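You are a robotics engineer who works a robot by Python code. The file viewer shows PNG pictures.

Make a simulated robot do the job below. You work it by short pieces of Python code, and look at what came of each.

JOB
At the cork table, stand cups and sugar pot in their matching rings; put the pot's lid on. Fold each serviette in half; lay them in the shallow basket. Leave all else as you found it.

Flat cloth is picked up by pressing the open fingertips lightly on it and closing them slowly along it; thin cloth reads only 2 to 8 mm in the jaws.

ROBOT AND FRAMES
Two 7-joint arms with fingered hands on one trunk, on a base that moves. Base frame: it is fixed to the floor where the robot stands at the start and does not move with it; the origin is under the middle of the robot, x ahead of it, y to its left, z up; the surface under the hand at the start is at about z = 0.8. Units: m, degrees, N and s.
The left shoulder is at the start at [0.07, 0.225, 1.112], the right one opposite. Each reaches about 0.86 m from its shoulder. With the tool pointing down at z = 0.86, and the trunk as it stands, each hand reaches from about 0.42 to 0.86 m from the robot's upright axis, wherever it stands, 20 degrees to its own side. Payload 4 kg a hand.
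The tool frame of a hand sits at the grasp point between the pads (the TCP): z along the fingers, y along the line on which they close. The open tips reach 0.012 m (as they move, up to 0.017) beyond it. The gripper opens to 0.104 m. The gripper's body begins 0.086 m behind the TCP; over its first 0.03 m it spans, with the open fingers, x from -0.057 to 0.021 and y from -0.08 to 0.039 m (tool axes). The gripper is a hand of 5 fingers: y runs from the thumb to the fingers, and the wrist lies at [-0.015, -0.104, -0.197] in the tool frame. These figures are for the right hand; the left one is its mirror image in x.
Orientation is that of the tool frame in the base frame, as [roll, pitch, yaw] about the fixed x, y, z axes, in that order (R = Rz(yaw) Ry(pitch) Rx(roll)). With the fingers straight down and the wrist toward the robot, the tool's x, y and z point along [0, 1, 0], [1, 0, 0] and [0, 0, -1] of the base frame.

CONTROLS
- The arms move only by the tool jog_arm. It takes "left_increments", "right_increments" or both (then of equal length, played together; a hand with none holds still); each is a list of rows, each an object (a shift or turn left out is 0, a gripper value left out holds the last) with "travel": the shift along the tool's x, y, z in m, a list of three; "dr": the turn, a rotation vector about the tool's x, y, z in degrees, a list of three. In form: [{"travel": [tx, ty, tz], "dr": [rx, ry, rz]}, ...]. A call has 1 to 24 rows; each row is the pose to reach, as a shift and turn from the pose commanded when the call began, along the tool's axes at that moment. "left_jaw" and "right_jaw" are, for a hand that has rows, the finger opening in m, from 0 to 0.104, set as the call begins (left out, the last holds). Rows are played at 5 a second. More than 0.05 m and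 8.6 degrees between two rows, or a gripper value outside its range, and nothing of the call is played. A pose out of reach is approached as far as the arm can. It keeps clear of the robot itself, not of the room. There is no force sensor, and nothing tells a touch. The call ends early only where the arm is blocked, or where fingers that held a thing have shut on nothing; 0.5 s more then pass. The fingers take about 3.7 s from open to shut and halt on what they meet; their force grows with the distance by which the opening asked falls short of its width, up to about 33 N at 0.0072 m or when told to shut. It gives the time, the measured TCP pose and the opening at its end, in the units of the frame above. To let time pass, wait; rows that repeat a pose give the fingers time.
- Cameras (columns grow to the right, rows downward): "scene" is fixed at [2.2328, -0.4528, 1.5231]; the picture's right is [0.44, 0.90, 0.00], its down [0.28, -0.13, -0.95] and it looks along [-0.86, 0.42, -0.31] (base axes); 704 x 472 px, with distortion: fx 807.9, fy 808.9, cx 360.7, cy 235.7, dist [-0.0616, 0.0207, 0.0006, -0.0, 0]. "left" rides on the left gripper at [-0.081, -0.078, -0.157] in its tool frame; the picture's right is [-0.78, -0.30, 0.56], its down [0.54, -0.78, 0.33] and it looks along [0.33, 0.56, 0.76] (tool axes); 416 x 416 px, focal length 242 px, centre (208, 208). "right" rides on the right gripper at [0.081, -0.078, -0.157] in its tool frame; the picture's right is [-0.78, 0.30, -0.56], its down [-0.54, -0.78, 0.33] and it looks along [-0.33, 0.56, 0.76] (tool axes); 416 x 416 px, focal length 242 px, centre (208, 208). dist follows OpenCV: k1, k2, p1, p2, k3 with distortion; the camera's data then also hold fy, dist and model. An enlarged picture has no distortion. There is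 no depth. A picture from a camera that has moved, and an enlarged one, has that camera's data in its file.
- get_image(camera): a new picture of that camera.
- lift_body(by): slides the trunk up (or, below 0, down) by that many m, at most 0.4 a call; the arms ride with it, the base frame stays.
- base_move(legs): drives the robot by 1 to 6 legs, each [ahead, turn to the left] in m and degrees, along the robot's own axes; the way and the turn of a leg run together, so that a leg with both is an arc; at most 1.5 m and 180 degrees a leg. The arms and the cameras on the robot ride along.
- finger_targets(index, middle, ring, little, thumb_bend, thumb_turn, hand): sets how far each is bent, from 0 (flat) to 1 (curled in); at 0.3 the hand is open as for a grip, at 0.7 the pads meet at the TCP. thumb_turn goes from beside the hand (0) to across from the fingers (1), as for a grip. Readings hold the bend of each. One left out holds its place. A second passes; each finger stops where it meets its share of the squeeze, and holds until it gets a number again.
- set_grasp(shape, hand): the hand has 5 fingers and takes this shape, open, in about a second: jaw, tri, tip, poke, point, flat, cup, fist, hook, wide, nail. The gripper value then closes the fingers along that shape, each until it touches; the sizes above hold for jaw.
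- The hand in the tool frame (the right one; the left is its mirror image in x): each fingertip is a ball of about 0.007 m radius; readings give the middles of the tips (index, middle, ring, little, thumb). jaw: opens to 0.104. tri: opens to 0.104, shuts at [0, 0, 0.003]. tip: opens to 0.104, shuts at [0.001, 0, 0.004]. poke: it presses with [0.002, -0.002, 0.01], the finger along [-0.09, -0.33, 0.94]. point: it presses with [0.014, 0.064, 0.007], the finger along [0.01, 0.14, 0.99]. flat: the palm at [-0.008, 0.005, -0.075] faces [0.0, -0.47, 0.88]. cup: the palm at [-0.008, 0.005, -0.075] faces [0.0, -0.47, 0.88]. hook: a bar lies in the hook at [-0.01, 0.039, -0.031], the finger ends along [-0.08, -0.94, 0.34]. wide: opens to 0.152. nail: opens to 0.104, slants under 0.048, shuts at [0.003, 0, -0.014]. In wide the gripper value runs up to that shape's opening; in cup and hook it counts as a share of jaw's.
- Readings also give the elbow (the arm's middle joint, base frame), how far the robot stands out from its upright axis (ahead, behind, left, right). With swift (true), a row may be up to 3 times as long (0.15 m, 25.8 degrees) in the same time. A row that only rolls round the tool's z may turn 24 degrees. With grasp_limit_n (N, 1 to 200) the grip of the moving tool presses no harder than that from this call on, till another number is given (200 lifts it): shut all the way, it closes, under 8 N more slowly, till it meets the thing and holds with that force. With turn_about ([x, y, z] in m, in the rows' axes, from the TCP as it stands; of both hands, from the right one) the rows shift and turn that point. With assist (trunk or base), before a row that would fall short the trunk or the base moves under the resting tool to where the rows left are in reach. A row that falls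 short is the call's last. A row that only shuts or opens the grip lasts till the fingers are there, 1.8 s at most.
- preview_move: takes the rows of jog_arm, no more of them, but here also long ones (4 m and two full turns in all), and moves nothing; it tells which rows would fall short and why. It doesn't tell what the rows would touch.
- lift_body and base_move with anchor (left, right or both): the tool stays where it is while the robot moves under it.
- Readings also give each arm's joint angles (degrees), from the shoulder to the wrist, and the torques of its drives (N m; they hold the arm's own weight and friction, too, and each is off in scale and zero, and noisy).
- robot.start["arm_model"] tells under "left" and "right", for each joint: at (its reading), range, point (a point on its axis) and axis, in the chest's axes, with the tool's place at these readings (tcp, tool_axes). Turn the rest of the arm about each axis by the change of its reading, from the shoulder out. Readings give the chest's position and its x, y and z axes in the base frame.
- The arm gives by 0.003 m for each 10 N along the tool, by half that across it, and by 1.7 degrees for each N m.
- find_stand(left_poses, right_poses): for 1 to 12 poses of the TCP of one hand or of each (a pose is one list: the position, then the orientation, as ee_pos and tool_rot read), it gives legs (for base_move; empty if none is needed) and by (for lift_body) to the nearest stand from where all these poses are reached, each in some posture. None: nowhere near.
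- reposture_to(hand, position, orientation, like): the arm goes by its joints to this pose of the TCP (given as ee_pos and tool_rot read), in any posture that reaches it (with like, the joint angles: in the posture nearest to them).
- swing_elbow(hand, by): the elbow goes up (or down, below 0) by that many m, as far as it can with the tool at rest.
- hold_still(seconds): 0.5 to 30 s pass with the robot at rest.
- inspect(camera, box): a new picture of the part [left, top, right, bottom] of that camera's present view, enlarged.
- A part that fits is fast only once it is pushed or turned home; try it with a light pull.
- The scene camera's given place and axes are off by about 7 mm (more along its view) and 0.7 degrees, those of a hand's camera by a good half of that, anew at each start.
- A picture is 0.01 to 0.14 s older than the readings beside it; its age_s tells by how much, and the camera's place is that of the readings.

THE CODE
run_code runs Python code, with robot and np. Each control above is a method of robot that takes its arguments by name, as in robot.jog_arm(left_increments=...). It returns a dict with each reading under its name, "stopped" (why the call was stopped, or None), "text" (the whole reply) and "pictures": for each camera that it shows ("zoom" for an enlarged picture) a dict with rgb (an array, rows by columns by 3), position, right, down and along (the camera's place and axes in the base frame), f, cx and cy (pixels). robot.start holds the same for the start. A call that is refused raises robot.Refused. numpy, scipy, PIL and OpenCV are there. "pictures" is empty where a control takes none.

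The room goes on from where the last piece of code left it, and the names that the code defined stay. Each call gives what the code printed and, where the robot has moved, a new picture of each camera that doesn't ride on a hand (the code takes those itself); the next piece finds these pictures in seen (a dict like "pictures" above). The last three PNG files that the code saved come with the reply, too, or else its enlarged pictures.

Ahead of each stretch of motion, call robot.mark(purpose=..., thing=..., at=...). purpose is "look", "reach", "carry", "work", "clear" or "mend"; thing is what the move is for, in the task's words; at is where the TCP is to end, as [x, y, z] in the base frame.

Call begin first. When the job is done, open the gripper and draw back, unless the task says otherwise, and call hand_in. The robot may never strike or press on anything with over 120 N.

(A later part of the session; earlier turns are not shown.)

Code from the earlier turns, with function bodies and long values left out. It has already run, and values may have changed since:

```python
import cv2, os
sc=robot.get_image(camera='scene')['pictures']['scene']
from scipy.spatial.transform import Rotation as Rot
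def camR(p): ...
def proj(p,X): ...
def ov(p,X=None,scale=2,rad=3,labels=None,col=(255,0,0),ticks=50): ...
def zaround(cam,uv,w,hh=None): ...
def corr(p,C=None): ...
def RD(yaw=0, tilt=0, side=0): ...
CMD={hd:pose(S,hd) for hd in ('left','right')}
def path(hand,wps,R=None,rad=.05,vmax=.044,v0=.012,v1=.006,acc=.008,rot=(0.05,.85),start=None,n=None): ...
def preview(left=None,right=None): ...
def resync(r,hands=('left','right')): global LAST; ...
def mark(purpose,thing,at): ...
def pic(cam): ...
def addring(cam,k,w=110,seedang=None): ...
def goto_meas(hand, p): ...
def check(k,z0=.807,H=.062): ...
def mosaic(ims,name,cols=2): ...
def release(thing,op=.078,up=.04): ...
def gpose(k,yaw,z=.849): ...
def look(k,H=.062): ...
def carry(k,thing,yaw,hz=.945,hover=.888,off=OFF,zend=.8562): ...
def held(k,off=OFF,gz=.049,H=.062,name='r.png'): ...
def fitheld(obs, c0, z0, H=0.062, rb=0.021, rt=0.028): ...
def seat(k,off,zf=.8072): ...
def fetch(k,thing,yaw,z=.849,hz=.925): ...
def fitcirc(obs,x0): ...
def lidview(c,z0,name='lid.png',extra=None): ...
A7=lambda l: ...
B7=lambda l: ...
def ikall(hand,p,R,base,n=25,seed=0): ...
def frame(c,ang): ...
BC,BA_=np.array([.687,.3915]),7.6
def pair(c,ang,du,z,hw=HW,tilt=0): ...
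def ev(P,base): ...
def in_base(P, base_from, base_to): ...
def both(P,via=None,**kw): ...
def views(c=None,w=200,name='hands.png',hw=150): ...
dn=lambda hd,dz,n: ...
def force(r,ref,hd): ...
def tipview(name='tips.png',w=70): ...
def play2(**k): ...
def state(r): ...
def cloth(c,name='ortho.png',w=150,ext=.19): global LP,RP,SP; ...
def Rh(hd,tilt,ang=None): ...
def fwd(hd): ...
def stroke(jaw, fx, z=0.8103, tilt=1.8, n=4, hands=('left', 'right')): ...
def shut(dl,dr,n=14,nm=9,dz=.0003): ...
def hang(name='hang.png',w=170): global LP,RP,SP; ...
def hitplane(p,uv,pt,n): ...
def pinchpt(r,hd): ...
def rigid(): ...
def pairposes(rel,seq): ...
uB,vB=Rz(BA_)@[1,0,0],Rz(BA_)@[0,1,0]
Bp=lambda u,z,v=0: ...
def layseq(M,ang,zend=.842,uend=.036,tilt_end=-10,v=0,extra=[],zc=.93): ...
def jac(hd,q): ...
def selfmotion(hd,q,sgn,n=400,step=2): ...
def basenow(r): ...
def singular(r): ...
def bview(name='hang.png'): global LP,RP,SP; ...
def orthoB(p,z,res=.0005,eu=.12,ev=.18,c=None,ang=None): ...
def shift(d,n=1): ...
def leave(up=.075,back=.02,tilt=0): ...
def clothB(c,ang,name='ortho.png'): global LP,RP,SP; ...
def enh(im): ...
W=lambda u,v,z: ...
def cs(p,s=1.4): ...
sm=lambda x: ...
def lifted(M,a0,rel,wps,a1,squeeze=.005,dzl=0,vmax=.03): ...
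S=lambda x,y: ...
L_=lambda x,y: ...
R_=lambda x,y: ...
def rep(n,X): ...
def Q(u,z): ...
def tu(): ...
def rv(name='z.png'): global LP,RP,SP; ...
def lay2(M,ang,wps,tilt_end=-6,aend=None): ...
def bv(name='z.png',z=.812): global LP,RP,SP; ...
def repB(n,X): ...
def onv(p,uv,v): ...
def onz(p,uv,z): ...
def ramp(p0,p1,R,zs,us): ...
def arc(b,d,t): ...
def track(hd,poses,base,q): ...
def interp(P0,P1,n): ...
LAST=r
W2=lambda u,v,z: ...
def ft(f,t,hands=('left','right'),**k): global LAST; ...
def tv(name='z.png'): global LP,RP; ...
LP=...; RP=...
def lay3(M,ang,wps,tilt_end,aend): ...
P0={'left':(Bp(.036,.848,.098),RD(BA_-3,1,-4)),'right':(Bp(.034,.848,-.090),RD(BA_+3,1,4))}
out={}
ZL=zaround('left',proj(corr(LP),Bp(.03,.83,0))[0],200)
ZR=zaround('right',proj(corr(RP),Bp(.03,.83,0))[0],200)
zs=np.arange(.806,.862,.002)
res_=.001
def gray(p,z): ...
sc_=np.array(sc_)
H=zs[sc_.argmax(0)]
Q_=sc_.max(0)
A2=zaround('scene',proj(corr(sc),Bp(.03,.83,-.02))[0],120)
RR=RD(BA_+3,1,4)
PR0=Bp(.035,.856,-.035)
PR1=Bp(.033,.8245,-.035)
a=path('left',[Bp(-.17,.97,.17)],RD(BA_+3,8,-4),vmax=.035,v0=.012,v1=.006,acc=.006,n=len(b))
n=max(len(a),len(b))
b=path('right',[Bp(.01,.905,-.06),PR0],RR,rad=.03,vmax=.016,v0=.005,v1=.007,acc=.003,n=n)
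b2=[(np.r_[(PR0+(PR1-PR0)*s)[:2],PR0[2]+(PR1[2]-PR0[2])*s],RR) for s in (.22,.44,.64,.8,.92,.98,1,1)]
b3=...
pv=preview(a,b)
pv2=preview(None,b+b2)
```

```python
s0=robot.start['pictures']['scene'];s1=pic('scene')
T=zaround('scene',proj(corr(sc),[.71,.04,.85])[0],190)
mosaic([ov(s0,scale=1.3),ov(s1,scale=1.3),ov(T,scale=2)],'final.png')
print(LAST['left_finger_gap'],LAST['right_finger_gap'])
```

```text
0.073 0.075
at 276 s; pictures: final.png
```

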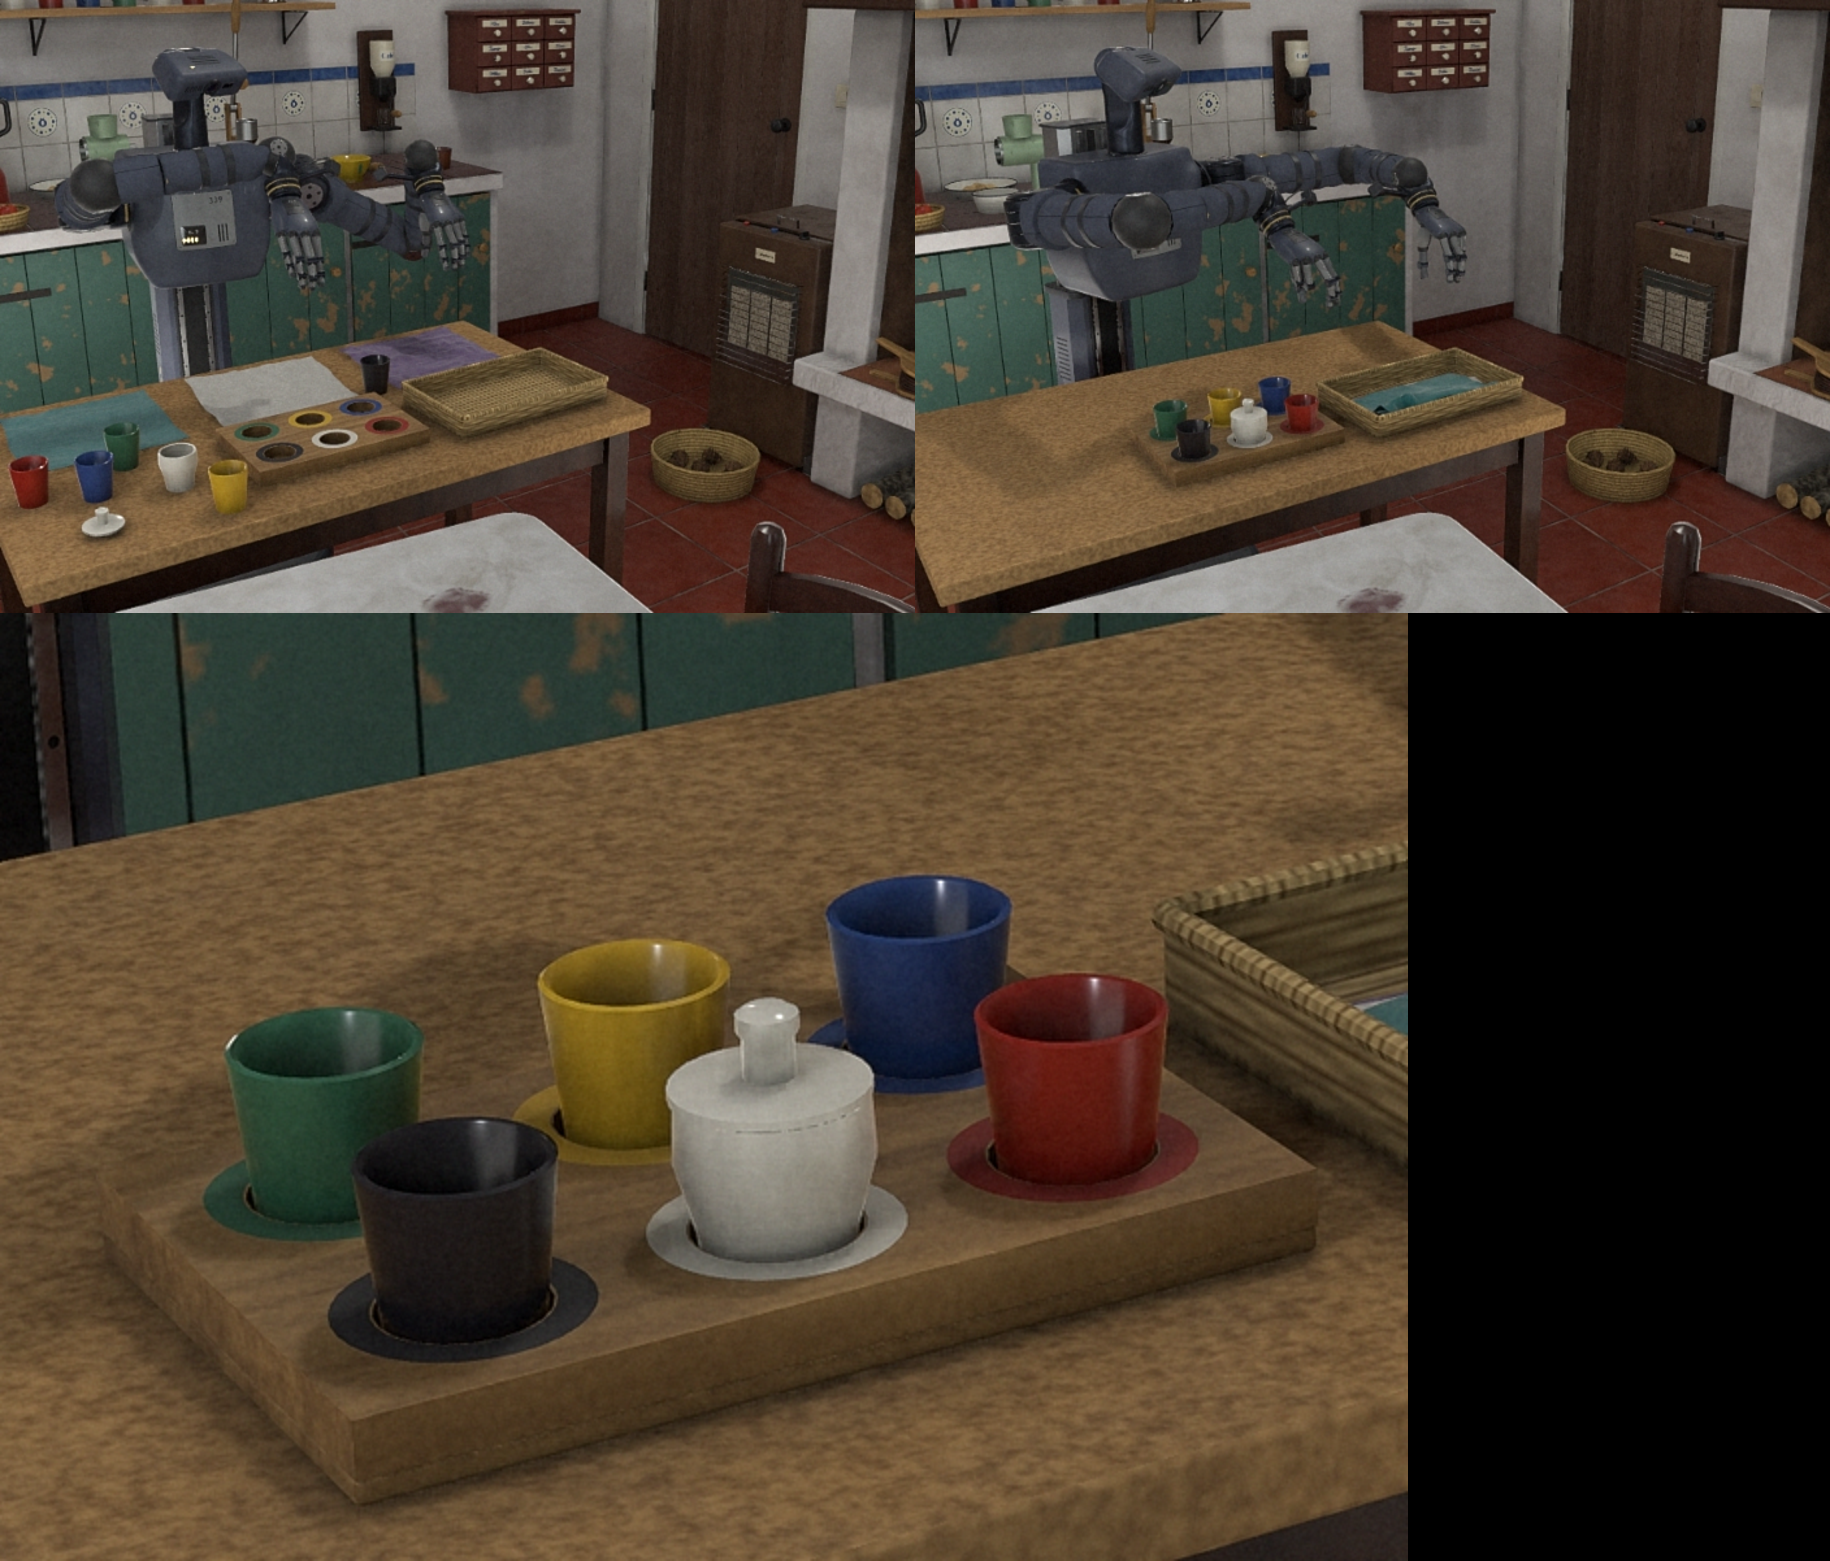

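Request:
hand_in()

```text
Handed in.
```

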